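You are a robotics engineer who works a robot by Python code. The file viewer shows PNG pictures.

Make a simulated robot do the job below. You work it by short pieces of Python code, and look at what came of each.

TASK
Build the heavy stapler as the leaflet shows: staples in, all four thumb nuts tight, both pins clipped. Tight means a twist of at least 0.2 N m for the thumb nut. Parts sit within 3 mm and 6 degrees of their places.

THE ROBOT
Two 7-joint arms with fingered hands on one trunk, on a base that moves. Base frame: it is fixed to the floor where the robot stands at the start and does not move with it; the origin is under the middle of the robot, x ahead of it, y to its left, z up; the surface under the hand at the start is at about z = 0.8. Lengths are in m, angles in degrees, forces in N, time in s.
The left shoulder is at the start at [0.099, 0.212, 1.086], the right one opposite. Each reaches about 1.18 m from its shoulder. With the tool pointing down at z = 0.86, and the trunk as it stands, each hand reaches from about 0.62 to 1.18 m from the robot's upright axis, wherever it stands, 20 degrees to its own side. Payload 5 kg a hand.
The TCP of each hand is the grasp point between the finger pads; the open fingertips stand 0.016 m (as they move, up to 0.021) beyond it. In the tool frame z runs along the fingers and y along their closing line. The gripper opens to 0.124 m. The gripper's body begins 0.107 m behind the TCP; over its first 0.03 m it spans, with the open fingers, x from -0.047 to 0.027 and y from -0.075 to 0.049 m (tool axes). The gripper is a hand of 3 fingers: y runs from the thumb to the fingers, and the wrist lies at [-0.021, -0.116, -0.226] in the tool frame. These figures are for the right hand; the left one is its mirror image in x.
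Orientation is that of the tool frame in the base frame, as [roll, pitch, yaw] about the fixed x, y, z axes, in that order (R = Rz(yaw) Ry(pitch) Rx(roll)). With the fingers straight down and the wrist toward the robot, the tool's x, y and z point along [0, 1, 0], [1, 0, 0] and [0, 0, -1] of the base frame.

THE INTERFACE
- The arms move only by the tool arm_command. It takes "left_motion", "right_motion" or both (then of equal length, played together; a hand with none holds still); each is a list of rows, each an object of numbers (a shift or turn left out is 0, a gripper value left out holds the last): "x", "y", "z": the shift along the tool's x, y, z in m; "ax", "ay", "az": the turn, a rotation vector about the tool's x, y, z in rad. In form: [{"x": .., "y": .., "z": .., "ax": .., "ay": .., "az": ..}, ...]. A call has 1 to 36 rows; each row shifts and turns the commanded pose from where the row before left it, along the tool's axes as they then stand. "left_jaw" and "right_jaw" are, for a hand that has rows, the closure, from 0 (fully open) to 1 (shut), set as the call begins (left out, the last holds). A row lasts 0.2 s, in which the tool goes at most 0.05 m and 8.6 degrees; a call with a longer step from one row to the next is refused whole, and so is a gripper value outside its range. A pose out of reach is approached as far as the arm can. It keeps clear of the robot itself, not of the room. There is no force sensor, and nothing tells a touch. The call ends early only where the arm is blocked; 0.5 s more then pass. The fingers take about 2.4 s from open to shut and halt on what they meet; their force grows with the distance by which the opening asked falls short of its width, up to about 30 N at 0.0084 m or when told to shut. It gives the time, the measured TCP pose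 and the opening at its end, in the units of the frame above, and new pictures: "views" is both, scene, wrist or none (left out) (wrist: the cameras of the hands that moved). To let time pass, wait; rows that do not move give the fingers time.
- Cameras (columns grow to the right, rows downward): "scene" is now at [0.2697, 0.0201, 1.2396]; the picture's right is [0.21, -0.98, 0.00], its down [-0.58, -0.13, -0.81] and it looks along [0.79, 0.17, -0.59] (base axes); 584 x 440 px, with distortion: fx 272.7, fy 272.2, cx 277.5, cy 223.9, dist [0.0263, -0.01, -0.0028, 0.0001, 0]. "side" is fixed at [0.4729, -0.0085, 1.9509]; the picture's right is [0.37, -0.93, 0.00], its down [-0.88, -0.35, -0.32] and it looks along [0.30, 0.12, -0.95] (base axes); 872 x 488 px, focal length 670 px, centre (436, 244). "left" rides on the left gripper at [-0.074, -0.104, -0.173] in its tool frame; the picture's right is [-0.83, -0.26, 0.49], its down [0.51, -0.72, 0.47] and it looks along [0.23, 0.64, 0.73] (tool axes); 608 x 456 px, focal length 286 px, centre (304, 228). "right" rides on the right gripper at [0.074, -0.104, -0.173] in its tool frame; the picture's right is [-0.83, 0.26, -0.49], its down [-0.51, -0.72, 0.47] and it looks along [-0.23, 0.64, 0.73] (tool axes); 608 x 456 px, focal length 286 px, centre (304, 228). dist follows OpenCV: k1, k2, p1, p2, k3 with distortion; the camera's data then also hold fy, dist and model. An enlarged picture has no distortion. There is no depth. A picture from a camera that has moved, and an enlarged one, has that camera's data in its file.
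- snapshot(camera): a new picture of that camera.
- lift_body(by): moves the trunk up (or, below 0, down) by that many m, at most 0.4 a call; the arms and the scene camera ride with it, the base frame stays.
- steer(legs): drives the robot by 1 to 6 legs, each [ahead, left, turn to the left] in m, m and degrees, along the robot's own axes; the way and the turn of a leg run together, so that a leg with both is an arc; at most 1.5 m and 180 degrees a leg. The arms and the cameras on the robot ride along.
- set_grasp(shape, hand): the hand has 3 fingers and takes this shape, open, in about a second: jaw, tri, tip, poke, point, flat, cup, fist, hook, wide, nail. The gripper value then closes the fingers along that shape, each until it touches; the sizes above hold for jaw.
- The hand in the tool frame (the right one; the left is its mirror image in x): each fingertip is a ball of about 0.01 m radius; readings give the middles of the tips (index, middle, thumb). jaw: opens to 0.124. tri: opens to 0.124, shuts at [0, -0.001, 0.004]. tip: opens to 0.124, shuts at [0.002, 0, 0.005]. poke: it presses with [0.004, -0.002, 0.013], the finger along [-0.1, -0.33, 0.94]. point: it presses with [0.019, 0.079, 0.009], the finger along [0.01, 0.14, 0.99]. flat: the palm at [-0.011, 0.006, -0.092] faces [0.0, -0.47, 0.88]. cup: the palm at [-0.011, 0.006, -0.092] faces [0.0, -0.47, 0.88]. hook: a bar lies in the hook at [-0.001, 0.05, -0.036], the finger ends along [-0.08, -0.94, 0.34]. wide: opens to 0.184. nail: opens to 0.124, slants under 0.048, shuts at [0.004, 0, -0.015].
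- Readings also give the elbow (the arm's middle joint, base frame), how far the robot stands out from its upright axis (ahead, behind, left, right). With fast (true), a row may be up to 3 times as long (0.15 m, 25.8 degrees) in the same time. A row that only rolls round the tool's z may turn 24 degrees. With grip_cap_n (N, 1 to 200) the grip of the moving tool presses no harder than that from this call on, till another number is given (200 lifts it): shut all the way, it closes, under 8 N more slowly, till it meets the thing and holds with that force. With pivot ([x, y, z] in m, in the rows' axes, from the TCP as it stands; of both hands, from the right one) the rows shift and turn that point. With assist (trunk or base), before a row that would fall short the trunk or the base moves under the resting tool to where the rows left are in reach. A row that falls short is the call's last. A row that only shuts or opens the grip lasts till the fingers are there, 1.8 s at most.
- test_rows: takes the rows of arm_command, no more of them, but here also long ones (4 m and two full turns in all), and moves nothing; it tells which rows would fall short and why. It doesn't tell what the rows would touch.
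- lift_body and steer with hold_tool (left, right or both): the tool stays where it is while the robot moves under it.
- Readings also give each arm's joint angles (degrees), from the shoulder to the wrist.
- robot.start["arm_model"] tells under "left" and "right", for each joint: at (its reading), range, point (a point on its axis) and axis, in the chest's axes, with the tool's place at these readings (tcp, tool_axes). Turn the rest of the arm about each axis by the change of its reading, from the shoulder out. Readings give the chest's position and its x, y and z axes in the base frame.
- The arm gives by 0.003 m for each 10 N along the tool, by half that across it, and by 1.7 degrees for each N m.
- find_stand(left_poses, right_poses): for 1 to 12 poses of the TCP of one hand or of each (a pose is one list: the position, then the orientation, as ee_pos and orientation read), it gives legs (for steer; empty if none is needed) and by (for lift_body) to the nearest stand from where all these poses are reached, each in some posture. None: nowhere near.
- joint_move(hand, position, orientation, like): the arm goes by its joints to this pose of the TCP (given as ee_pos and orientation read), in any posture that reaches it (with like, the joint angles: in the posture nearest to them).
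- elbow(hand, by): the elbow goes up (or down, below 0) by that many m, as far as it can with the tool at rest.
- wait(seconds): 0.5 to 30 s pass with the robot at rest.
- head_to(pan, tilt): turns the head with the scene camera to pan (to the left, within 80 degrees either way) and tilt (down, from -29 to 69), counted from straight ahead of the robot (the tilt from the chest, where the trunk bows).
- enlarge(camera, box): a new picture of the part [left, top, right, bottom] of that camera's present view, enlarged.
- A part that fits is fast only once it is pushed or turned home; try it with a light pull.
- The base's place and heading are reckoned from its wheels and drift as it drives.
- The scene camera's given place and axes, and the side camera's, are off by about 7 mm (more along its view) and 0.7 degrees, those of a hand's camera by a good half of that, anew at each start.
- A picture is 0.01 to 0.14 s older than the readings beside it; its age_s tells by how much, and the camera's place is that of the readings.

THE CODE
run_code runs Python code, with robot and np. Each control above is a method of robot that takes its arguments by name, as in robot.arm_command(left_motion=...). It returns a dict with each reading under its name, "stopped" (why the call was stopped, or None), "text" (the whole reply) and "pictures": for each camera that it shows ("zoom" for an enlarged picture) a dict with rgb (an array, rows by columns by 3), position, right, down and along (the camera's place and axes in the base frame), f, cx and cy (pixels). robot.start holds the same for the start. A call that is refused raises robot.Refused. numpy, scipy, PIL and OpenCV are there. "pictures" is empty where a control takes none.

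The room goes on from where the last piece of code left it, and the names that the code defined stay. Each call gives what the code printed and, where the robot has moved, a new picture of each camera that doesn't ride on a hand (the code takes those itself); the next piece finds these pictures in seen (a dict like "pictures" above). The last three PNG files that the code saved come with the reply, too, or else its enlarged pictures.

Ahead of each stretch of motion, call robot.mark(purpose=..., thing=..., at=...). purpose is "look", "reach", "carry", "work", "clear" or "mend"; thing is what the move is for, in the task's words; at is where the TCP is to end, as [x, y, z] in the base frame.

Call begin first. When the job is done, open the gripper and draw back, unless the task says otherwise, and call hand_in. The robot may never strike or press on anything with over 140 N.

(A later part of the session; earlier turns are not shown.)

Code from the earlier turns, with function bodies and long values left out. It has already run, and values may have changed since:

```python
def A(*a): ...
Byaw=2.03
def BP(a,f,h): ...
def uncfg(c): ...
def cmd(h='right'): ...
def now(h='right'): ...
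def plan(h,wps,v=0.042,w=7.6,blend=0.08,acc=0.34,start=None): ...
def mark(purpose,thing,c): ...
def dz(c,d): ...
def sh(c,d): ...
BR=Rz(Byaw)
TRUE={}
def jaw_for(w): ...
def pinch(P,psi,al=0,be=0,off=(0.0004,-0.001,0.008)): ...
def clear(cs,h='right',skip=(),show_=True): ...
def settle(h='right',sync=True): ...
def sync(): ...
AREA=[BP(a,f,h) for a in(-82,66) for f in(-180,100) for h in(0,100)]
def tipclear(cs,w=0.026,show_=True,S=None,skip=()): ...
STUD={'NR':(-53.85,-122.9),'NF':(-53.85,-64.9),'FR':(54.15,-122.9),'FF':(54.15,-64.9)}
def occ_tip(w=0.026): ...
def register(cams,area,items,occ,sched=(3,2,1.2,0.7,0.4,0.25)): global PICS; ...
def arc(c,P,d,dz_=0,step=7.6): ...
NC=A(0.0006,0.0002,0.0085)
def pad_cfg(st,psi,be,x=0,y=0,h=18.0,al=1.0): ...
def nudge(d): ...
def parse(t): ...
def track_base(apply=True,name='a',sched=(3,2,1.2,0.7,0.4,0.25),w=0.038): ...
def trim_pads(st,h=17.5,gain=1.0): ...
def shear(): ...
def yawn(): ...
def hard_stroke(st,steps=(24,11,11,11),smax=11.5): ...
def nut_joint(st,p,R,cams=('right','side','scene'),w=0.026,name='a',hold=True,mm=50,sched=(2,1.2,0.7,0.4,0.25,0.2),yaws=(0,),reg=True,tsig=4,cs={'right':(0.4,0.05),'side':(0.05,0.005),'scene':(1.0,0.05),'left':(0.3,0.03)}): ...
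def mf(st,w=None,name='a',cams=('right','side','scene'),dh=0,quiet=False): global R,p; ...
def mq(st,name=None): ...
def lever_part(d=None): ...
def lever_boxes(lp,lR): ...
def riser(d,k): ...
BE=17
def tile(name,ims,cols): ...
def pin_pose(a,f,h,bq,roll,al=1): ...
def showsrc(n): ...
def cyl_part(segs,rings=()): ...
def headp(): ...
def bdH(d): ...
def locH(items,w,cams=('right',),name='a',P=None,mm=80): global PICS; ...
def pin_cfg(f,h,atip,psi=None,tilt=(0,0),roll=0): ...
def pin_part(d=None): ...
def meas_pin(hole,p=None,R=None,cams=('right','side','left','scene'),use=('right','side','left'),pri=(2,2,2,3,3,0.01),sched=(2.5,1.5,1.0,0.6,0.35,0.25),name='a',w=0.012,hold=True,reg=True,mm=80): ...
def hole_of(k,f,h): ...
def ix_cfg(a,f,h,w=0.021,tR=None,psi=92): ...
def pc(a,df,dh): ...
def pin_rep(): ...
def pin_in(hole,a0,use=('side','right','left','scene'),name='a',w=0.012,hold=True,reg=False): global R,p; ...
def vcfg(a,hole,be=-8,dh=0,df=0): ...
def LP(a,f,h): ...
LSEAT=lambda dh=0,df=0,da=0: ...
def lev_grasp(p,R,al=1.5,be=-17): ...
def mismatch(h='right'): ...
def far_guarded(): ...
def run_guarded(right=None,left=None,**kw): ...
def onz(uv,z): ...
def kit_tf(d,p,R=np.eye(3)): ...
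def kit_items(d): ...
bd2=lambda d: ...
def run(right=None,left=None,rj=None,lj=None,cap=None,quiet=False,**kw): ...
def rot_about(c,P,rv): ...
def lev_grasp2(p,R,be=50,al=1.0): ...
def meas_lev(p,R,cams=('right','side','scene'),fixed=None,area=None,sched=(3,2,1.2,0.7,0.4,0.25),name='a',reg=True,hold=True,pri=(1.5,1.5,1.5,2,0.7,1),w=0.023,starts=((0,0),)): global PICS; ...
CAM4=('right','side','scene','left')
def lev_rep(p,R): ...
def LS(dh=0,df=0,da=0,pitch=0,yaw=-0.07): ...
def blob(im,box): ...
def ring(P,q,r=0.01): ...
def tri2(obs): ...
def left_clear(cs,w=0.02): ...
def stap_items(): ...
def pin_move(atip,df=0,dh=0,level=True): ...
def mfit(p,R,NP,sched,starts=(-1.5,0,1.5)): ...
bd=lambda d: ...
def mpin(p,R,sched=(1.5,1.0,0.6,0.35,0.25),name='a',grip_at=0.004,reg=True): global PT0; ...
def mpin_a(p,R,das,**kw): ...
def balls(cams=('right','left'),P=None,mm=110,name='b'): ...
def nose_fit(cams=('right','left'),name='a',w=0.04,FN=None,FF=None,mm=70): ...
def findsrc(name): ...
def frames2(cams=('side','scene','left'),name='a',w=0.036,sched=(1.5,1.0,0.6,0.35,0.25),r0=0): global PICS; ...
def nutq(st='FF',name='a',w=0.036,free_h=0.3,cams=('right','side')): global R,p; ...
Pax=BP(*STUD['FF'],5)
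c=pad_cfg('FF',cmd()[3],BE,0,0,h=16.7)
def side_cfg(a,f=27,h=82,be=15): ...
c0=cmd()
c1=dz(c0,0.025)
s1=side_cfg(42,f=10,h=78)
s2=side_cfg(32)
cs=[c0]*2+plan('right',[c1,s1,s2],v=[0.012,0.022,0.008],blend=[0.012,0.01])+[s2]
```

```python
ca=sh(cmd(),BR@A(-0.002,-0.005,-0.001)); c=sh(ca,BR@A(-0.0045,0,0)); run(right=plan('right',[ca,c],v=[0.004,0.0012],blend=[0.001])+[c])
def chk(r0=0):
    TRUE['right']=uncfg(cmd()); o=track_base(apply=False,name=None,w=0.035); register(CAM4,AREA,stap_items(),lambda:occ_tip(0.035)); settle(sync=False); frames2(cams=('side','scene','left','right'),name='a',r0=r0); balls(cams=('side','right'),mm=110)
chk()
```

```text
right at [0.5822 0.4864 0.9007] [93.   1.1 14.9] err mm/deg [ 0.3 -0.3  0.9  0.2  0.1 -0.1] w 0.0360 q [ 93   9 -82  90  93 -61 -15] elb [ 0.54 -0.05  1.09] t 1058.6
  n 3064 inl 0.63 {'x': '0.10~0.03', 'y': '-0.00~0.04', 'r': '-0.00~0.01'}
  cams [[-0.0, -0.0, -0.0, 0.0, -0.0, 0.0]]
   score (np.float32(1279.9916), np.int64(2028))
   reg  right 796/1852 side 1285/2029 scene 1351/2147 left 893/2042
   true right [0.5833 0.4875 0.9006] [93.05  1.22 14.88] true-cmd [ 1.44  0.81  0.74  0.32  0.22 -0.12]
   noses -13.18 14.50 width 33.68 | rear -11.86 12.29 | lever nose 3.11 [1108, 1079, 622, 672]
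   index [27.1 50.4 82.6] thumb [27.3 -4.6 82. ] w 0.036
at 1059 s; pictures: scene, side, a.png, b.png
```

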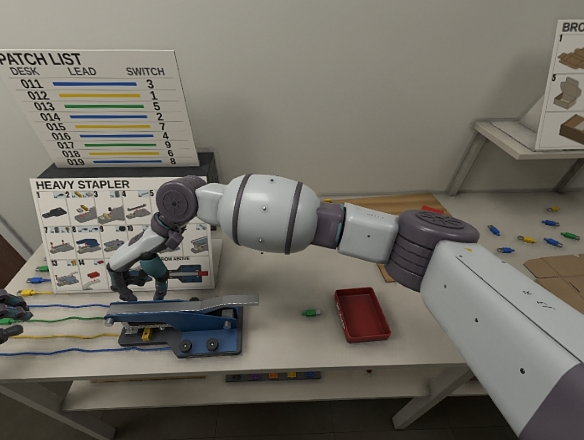

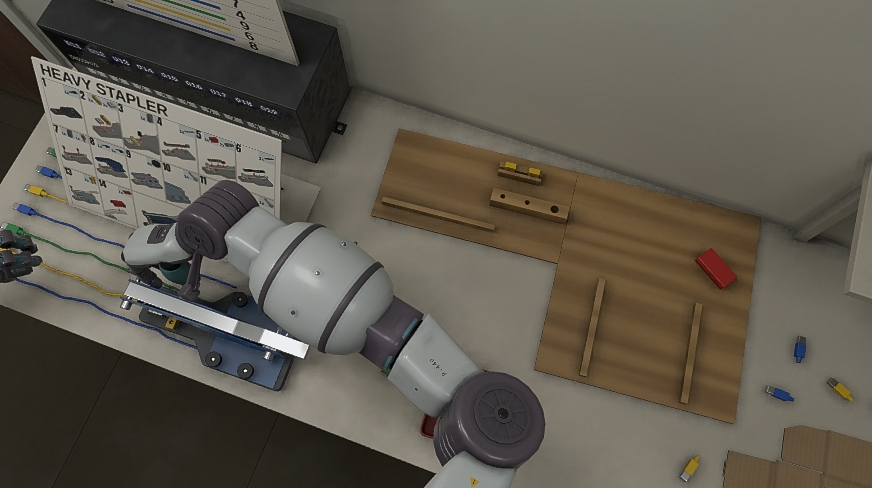

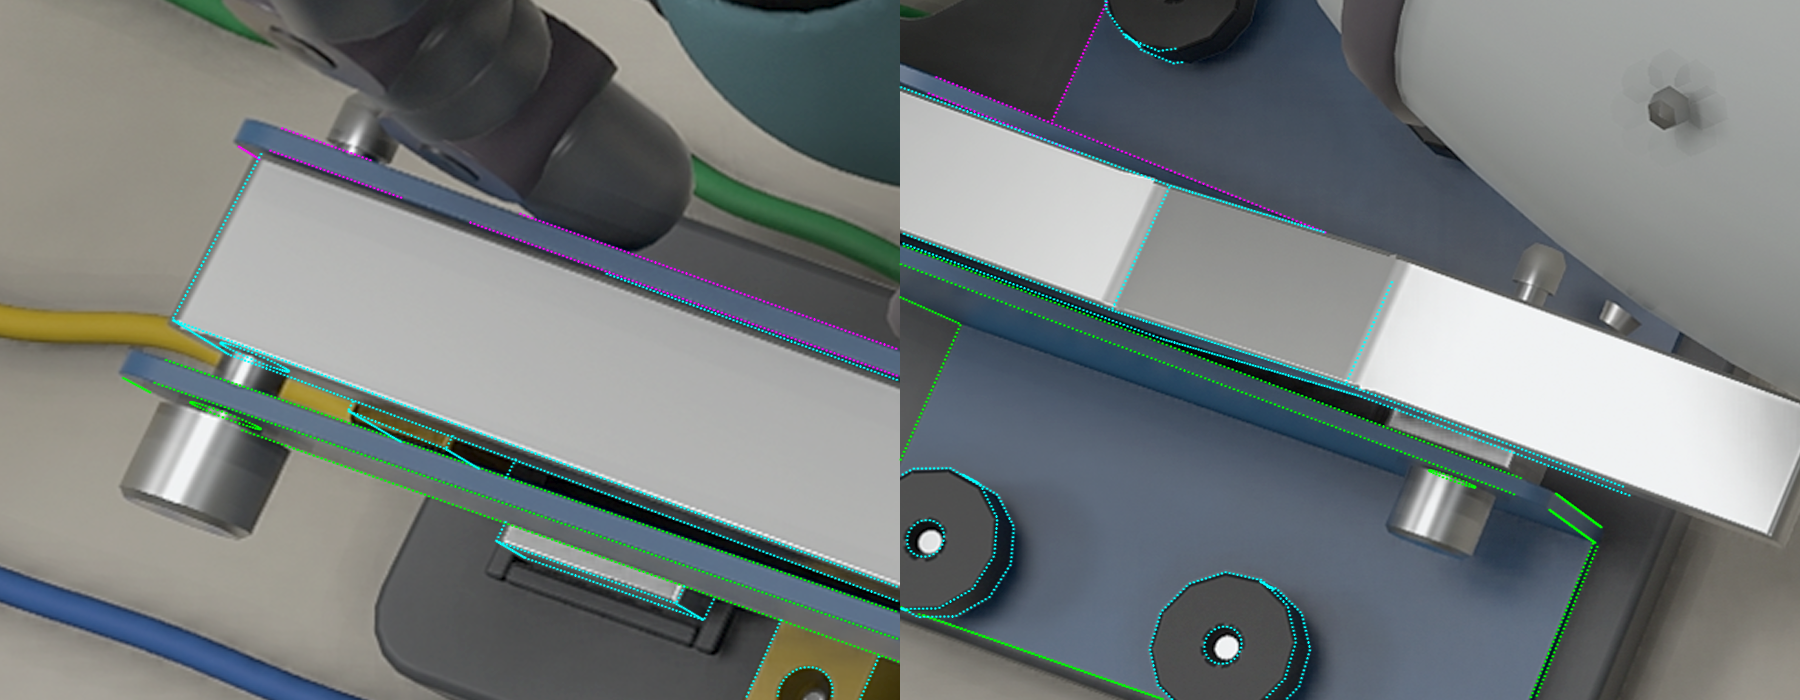

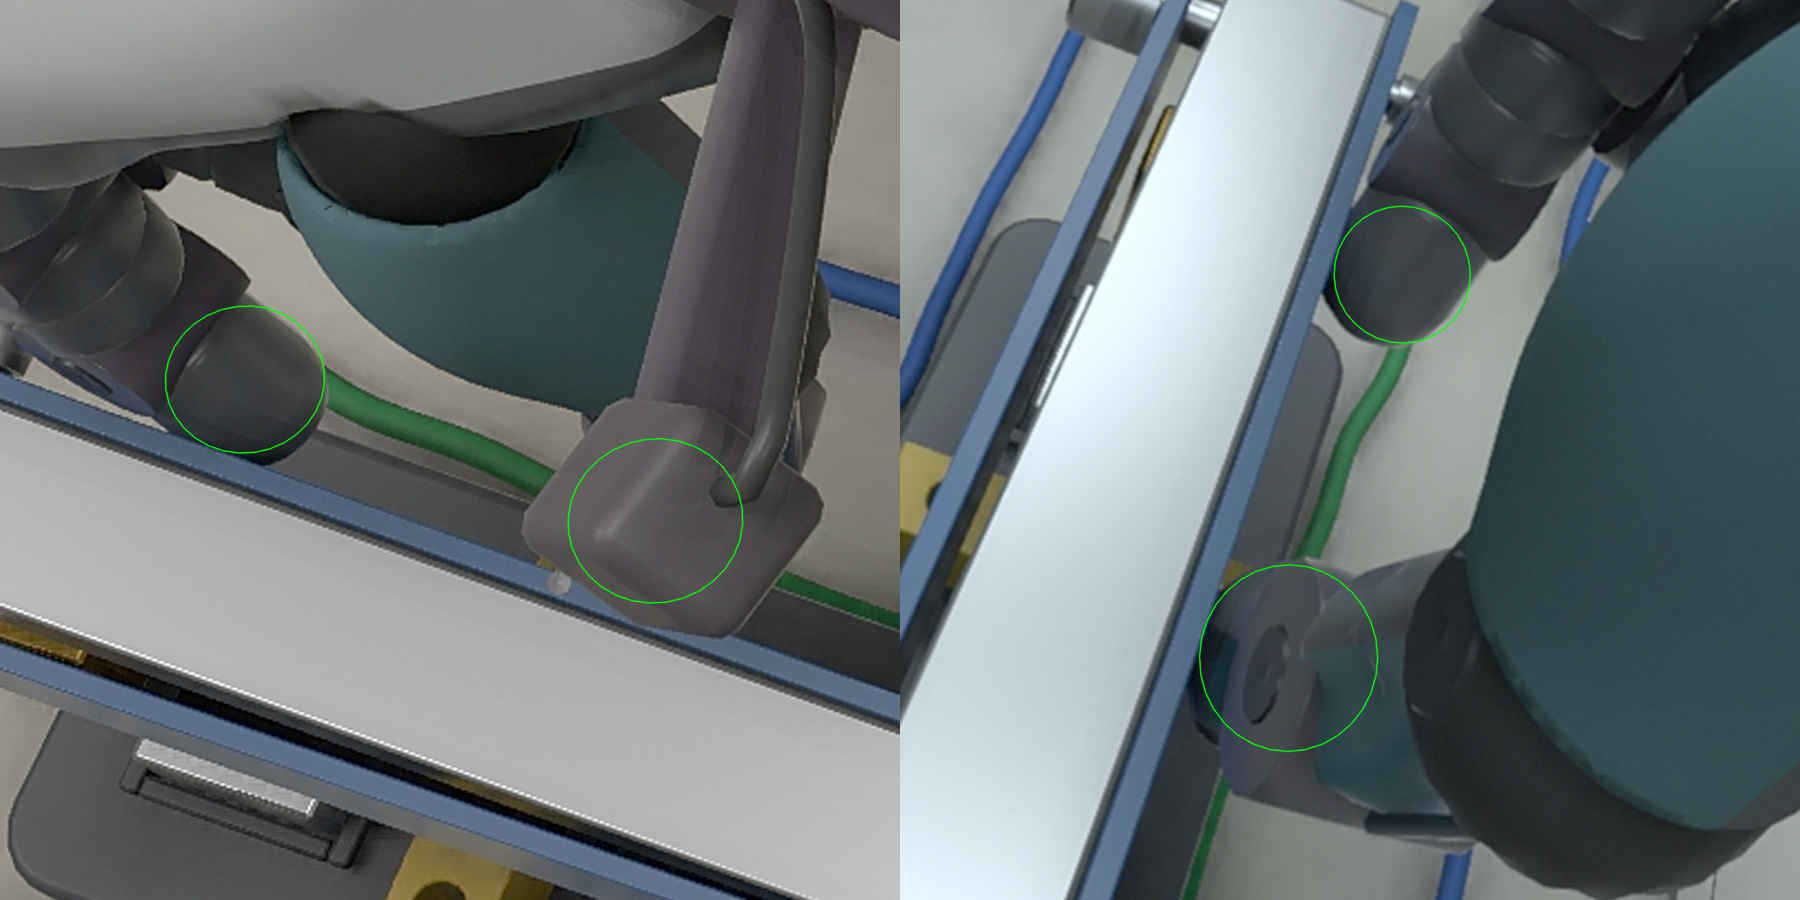

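```python
c=sh(cmd(),BR@A(-0.003,0,0)); run(right=plan('right',[c],v=0.001)+[c]); chk(r0=0.2)
```

```text
right at [0.58   0.4875 0.8991] [92.8  1.  14.9] err mm/deg [ 1.1  0.9 -0.8  0.1 -0.  -0.1] w 0.0324 q [ 93   9 -82  90  92 -60 -15] elb [ 0.54 -0.06  1.1 ] t 1059.7
  n 3010 inl 0.64 {'x': '0.13~0.03', 'y': '0.01~0.04', 'r': '0.01~0.01'}
  cams [[-0.0, 0.0, -0.0, 0.0, 0.0, -0.0]]
   score (np.float32(1300.315), np.int64(1993))
   reg  right 794/1830 side 1277/1995 scene 1344/2136 left 847/2031
   true right [0.5818 0.4876 0.9002] [92.86  1.13 14.81] true-cmd [ 2.86  1.03  0.36  0.14  0.13 -0.19]
   noses -13.18 14.40 width 33.58 | rear -11.90 12.29 | lever nose 2.94 [1124, 1079, 599, 655]
   index [25.6 50.6 82.1] thumb [25.8 -4.9 79.8] w 0.0324
at 1060 s; pictures: scene, side, a.png, b.png
```

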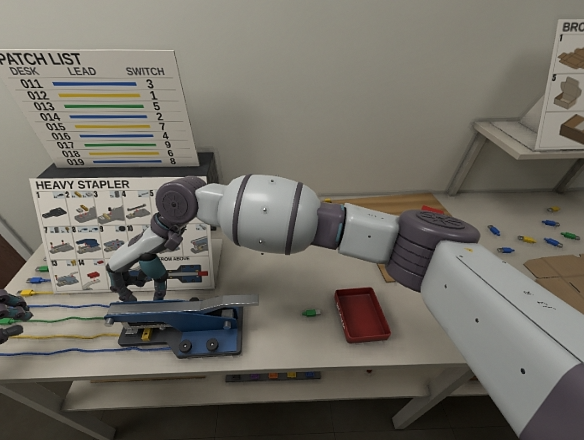

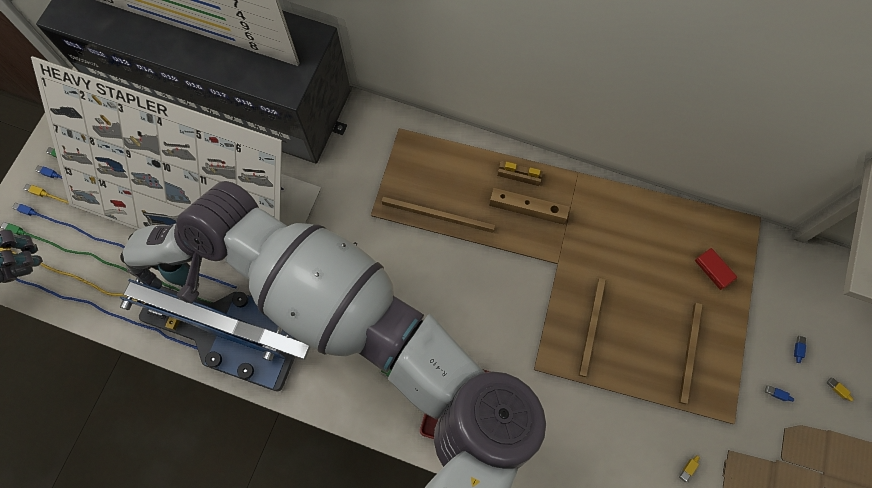

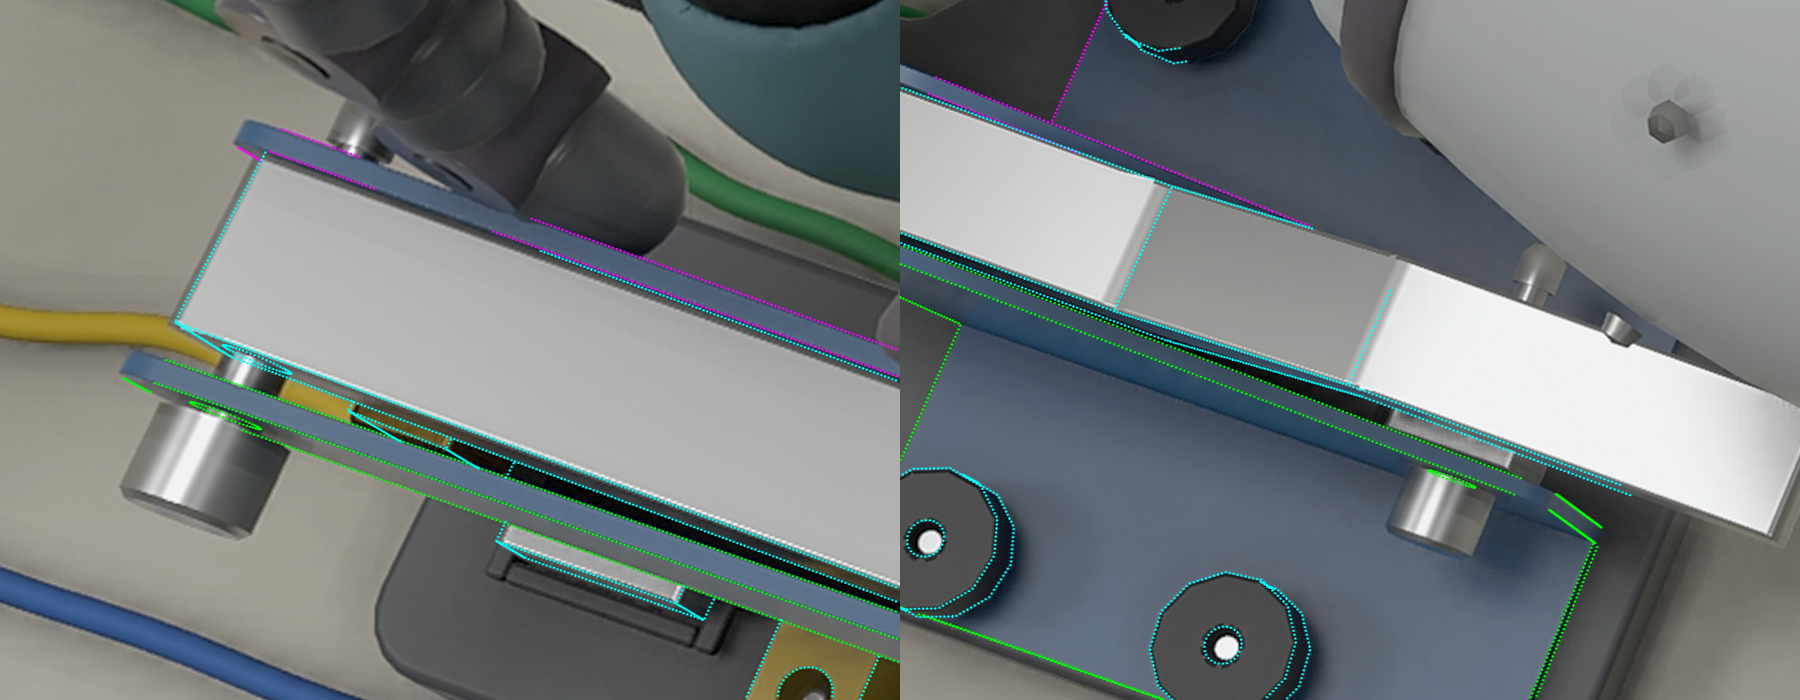

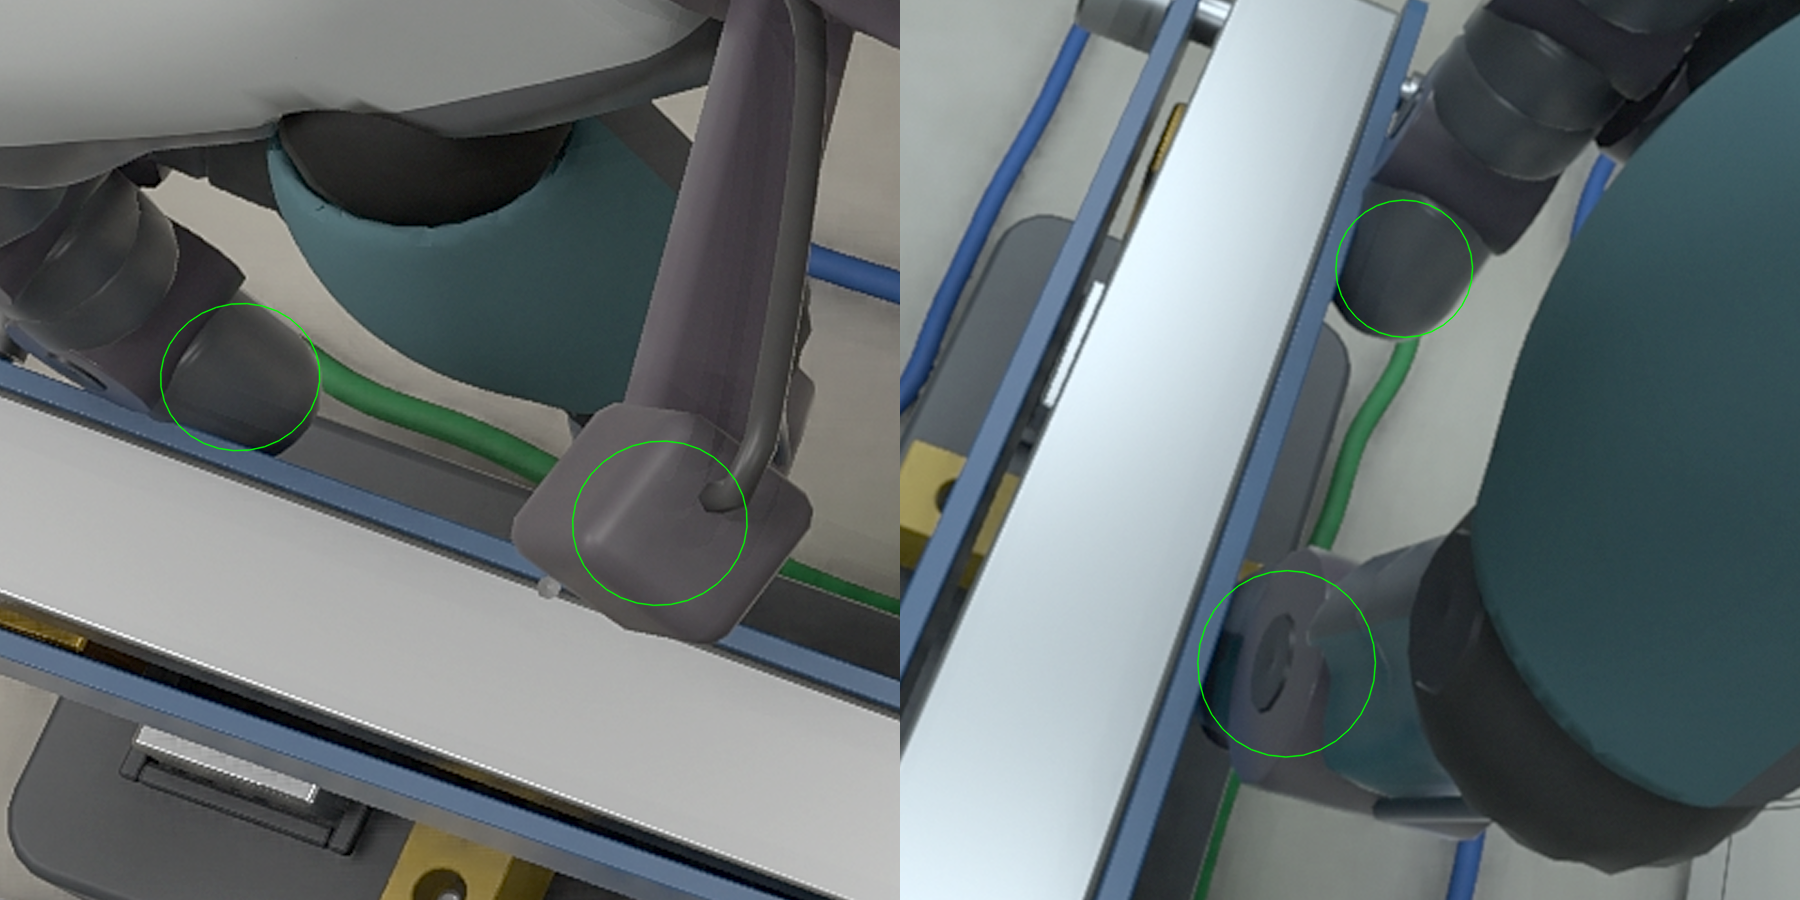

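```python
for n in ['chk','frames2','nutq','balls','nose_fit','pad_cfg','regrip','arc','run','settle','sync','look']:
    try:
        print('-----',n); r_=findsrc(n)
        if r_: print(r_)
    except Exception as e: print(n,'ERR',e)
print(cmd(),now())
```

```text
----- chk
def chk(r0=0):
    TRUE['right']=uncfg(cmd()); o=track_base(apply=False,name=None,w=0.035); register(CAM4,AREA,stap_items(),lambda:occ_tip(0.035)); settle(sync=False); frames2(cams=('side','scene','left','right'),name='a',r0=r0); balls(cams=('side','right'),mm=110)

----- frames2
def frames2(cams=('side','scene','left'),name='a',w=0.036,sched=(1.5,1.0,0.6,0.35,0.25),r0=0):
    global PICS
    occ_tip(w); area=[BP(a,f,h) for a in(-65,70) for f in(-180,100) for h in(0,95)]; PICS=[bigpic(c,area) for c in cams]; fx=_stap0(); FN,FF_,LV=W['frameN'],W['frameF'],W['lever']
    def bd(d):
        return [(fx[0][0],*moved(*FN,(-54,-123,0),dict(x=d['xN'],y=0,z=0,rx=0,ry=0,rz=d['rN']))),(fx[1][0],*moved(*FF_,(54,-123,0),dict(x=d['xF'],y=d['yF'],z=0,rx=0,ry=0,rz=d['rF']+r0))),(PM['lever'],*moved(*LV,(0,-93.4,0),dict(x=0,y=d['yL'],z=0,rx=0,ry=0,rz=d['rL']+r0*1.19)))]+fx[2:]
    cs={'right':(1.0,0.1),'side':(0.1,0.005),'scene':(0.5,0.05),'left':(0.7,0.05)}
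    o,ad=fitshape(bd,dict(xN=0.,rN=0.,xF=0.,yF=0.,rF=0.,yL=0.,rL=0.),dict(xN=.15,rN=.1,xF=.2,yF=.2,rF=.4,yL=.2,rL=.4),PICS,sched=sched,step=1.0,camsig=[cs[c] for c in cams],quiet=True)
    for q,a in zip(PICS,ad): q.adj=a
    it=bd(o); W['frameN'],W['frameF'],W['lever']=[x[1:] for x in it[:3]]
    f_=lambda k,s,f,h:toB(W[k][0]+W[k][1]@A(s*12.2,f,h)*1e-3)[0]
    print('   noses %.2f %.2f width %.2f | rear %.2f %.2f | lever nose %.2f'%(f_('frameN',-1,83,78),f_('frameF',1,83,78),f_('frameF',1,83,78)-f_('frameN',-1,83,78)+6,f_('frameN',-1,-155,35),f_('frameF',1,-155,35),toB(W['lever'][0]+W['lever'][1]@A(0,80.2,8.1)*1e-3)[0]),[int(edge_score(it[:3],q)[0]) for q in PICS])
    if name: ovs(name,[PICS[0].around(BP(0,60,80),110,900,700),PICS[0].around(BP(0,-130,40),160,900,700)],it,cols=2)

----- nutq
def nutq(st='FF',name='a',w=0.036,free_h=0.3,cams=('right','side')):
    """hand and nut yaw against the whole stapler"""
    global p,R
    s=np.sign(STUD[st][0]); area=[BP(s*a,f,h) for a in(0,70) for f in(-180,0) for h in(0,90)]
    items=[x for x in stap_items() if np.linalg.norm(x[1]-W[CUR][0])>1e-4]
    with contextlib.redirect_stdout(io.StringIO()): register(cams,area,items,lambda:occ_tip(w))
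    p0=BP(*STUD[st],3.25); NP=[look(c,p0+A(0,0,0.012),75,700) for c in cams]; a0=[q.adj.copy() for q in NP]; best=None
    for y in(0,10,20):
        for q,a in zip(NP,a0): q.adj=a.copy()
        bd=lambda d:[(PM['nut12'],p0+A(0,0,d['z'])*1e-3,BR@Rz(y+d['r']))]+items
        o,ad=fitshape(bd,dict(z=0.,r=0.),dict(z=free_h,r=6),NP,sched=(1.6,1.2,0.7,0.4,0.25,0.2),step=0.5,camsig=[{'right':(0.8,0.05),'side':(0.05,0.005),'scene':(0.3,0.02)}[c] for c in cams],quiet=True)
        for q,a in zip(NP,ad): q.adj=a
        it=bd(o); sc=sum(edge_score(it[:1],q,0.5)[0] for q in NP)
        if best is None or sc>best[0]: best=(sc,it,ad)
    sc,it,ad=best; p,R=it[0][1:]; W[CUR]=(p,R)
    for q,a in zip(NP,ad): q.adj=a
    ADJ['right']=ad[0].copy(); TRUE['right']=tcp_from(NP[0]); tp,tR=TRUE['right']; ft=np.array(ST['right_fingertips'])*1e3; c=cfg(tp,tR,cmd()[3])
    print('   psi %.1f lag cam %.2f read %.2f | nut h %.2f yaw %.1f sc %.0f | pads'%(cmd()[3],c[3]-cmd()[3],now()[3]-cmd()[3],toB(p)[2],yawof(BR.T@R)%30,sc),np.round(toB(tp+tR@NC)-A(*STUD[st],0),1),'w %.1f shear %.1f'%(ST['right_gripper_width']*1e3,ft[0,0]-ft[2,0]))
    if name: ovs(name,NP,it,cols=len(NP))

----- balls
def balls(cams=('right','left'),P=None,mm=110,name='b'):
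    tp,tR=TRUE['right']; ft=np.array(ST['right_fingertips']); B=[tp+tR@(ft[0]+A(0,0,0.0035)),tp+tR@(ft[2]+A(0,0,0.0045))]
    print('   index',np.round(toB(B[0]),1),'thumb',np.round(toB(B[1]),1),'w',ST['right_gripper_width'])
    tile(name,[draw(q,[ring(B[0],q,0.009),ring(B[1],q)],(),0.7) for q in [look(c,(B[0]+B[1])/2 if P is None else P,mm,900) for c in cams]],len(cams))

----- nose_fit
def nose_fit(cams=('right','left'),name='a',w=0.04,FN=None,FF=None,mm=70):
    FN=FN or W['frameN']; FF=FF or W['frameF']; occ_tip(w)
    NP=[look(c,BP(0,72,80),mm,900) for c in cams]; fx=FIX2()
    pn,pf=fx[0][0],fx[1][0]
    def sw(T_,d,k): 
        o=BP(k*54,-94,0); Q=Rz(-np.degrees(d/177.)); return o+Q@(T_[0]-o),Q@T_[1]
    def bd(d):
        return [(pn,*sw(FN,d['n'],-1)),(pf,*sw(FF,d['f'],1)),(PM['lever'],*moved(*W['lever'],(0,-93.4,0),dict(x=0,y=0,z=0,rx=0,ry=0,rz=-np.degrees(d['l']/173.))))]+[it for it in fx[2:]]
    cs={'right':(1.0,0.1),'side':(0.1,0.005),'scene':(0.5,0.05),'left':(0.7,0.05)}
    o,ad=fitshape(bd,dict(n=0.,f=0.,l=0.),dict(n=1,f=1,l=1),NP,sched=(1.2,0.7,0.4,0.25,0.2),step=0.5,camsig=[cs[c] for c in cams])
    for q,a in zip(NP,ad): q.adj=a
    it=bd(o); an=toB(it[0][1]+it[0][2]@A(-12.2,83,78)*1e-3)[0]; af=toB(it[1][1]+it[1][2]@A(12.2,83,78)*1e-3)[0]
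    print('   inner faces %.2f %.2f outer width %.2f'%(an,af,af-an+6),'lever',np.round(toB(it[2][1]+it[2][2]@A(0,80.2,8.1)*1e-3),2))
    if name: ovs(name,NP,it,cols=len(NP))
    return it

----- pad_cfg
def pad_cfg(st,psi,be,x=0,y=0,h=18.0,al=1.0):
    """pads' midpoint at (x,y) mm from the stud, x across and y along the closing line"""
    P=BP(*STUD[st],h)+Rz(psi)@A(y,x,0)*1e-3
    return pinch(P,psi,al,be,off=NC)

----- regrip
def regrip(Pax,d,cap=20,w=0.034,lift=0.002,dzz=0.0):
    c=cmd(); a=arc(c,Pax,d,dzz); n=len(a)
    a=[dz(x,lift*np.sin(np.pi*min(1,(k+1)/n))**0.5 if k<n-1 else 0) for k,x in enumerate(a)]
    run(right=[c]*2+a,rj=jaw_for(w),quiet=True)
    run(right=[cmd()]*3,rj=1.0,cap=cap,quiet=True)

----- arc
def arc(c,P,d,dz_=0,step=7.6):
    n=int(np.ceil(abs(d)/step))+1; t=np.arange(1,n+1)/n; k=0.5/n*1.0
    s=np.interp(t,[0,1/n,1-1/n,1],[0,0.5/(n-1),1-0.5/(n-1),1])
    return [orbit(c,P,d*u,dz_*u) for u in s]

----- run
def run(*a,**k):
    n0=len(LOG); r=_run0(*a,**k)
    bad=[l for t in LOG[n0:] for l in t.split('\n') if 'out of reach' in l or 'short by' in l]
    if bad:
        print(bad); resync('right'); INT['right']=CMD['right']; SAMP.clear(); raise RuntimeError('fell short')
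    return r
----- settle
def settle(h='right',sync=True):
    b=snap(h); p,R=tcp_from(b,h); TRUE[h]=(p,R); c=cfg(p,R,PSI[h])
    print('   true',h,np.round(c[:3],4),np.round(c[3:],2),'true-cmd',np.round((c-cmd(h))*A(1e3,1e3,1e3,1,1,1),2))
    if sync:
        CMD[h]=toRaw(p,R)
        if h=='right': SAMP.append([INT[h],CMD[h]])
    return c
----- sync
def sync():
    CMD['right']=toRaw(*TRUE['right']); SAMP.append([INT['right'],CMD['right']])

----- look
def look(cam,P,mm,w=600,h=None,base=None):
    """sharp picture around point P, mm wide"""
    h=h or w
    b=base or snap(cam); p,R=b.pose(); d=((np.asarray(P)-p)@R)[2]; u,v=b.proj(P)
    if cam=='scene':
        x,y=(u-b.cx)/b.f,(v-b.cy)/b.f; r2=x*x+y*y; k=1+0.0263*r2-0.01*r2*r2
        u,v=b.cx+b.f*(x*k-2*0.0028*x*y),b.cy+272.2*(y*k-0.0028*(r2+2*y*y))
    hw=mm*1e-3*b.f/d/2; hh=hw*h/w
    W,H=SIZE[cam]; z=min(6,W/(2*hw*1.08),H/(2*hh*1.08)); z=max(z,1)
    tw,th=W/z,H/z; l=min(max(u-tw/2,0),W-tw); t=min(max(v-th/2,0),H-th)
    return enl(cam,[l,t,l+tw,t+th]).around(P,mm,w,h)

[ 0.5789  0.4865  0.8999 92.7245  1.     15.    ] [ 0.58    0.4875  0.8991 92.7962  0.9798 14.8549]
at 1060 s; pictures: none, as the robot has not moved
```

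```python
import linecache
ks=sorted([k for k in linecache.cache if k.startswith('code')],key=lambda s:int(''.join(ch for ch in s if ch.isdigit()) or 0))
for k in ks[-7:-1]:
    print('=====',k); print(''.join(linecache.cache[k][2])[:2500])
chk(0)
```

```text
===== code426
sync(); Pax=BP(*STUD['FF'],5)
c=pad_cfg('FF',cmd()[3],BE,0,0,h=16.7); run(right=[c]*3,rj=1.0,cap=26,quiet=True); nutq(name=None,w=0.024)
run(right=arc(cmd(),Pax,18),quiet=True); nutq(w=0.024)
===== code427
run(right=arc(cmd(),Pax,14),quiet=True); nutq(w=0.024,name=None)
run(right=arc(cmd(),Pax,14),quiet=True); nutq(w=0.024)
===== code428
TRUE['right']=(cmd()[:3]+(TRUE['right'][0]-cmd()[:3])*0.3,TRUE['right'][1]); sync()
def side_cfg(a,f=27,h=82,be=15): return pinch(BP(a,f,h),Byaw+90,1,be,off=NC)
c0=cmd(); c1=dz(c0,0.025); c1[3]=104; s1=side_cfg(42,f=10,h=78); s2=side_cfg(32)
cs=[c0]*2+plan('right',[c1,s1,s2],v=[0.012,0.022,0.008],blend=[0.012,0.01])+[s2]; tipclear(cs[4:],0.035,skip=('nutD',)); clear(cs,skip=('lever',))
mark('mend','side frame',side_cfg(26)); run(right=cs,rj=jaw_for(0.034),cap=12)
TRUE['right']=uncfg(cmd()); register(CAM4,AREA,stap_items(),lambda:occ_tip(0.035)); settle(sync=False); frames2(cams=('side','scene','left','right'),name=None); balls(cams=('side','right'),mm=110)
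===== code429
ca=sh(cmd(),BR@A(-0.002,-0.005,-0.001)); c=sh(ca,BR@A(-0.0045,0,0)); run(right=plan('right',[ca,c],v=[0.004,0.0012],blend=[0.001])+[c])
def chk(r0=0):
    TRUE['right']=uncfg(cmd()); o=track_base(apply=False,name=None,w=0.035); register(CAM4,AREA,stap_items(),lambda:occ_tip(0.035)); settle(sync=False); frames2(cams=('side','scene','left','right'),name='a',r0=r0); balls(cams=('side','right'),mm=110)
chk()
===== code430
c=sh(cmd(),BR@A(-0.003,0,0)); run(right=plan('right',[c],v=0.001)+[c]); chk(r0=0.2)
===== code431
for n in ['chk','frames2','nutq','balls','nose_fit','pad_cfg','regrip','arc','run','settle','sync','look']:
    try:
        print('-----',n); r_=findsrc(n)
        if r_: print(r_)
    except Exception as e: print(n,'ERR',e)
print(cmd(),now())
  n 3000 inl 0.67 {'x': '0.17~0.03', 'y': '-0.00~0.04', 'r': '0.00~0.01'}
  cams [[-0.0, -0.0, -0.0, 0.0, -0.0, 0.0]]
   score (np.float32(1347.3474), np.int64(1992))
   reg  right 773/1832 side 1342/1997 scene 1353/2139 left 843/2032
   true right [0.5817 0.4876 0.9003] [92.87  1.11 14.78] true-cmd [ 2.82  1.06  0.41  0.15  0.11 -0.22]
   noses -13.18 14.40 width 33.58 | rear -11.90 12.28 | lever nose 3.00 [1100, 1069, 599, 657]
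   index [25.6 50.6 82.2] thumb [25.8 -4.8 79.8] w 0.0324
at 1060 s; pictures: a.png, b.png
```

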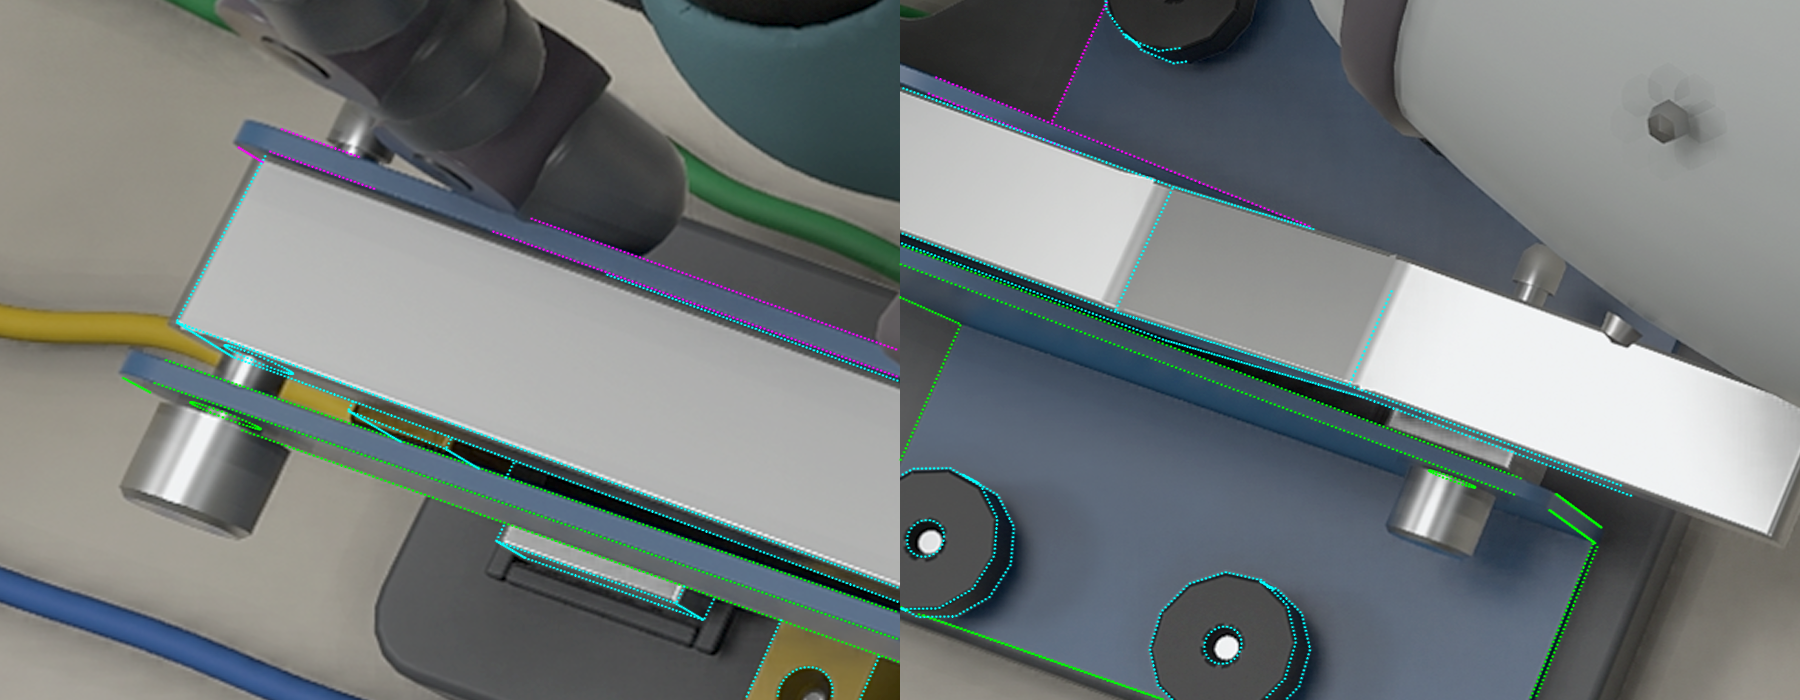

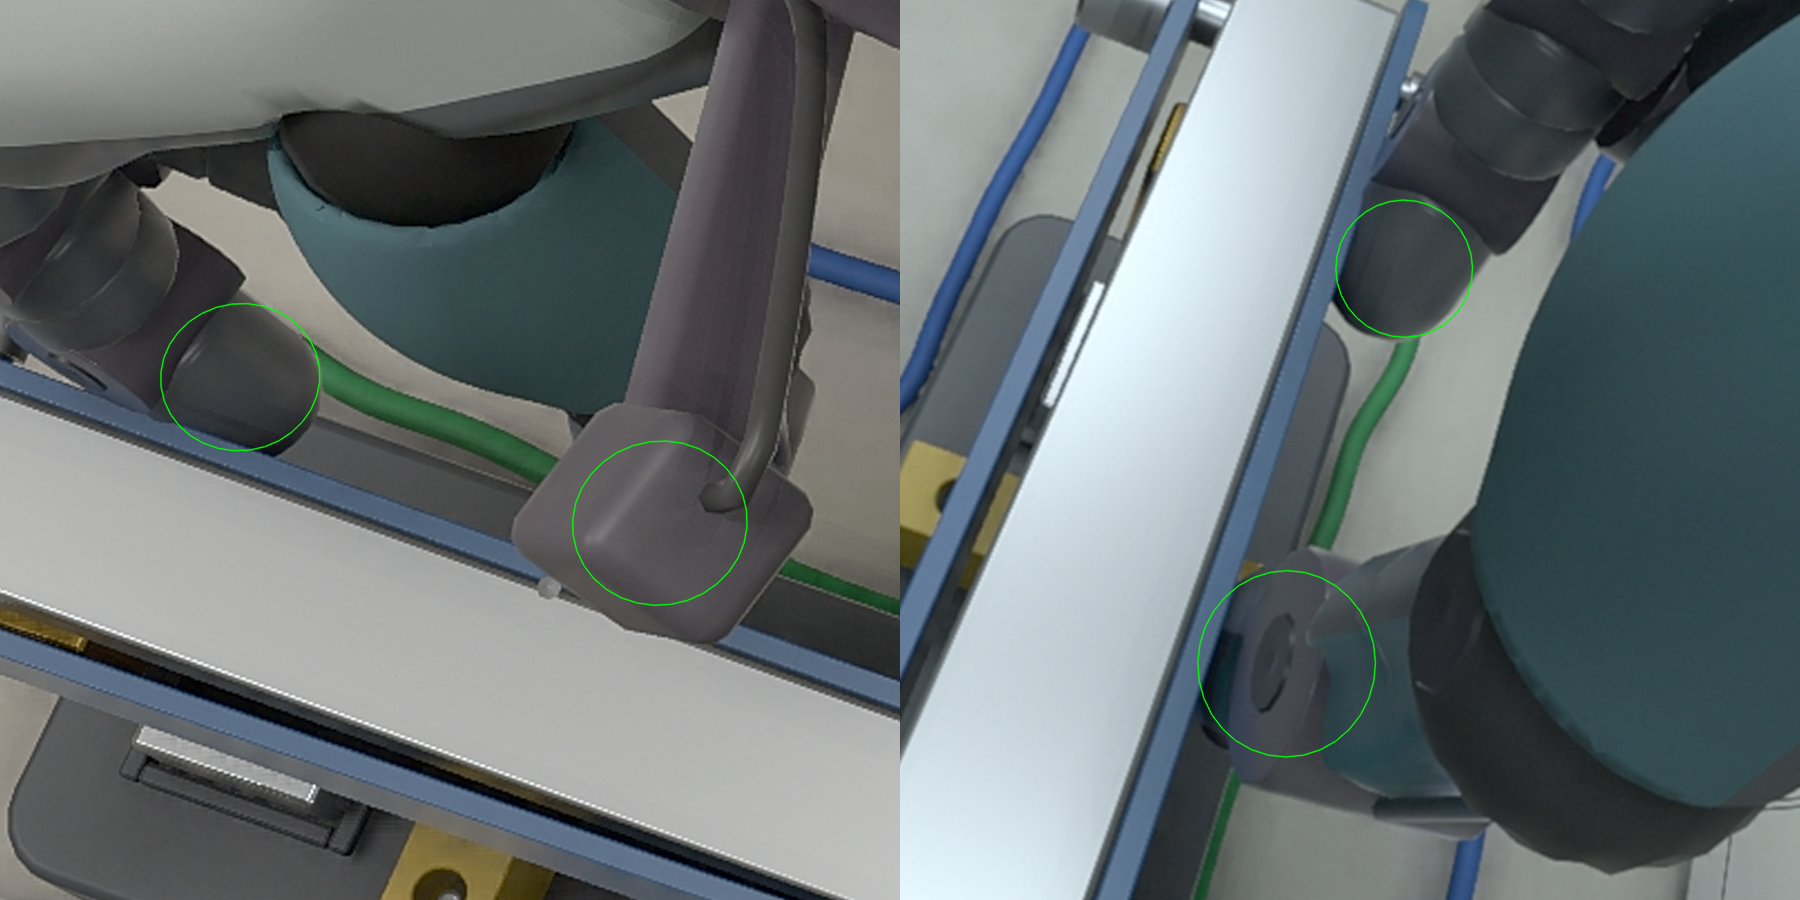

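```python
mark('mend','side frame',sh(cmd(),BR@A(-0.002,0,0)))
c=sh(cmd(),BR@A(-0.002,0,0)); run(right=plan('right',[c],v=0.001)+[c]); chk(r0=0.2)
```

```text
right at [0.5797 0.488  0.8986] [92.6  1.1 14.8] err mm/deg [ 2.8  1.5 -1.3 -0.2  0.1 -0.2] w 0.0319 q [ 93   9 -82  90  92 -60 -14] elb [ 0.54 -0.06  1.1 ] t 1061.0
  n 2939 inl 0.66 {'x': '0.14~0.03', 'y': '0.01~0.04', 'r': '0.02~0.01'}
  cams [[-0.0, -0.0, -0.0, 0.0, -0.0, 0.0]]
   score (np.float32(1297.1338), np.int64(1943))
   reg  right 752/1802 side 1289/1946 scene 1332/2121 left 866/2015
   true right [0.5814 0.4879 0.9   ] [92.63  1.22 14.73] true-cmd [ 4.54  1.45  0.17 -0.1   0.22 -0.27]
   noses -13.20 14.30 width 33.49 | rear -11.91 12.28 | lever nose 2.98 [1095, 1065, 612, 655]
   index [24.2 45.5 83.1] thumb [26.5  3.3 82.2] w 0.0319
at 1061 s; pictures: scene, side, a.png, b.png
```

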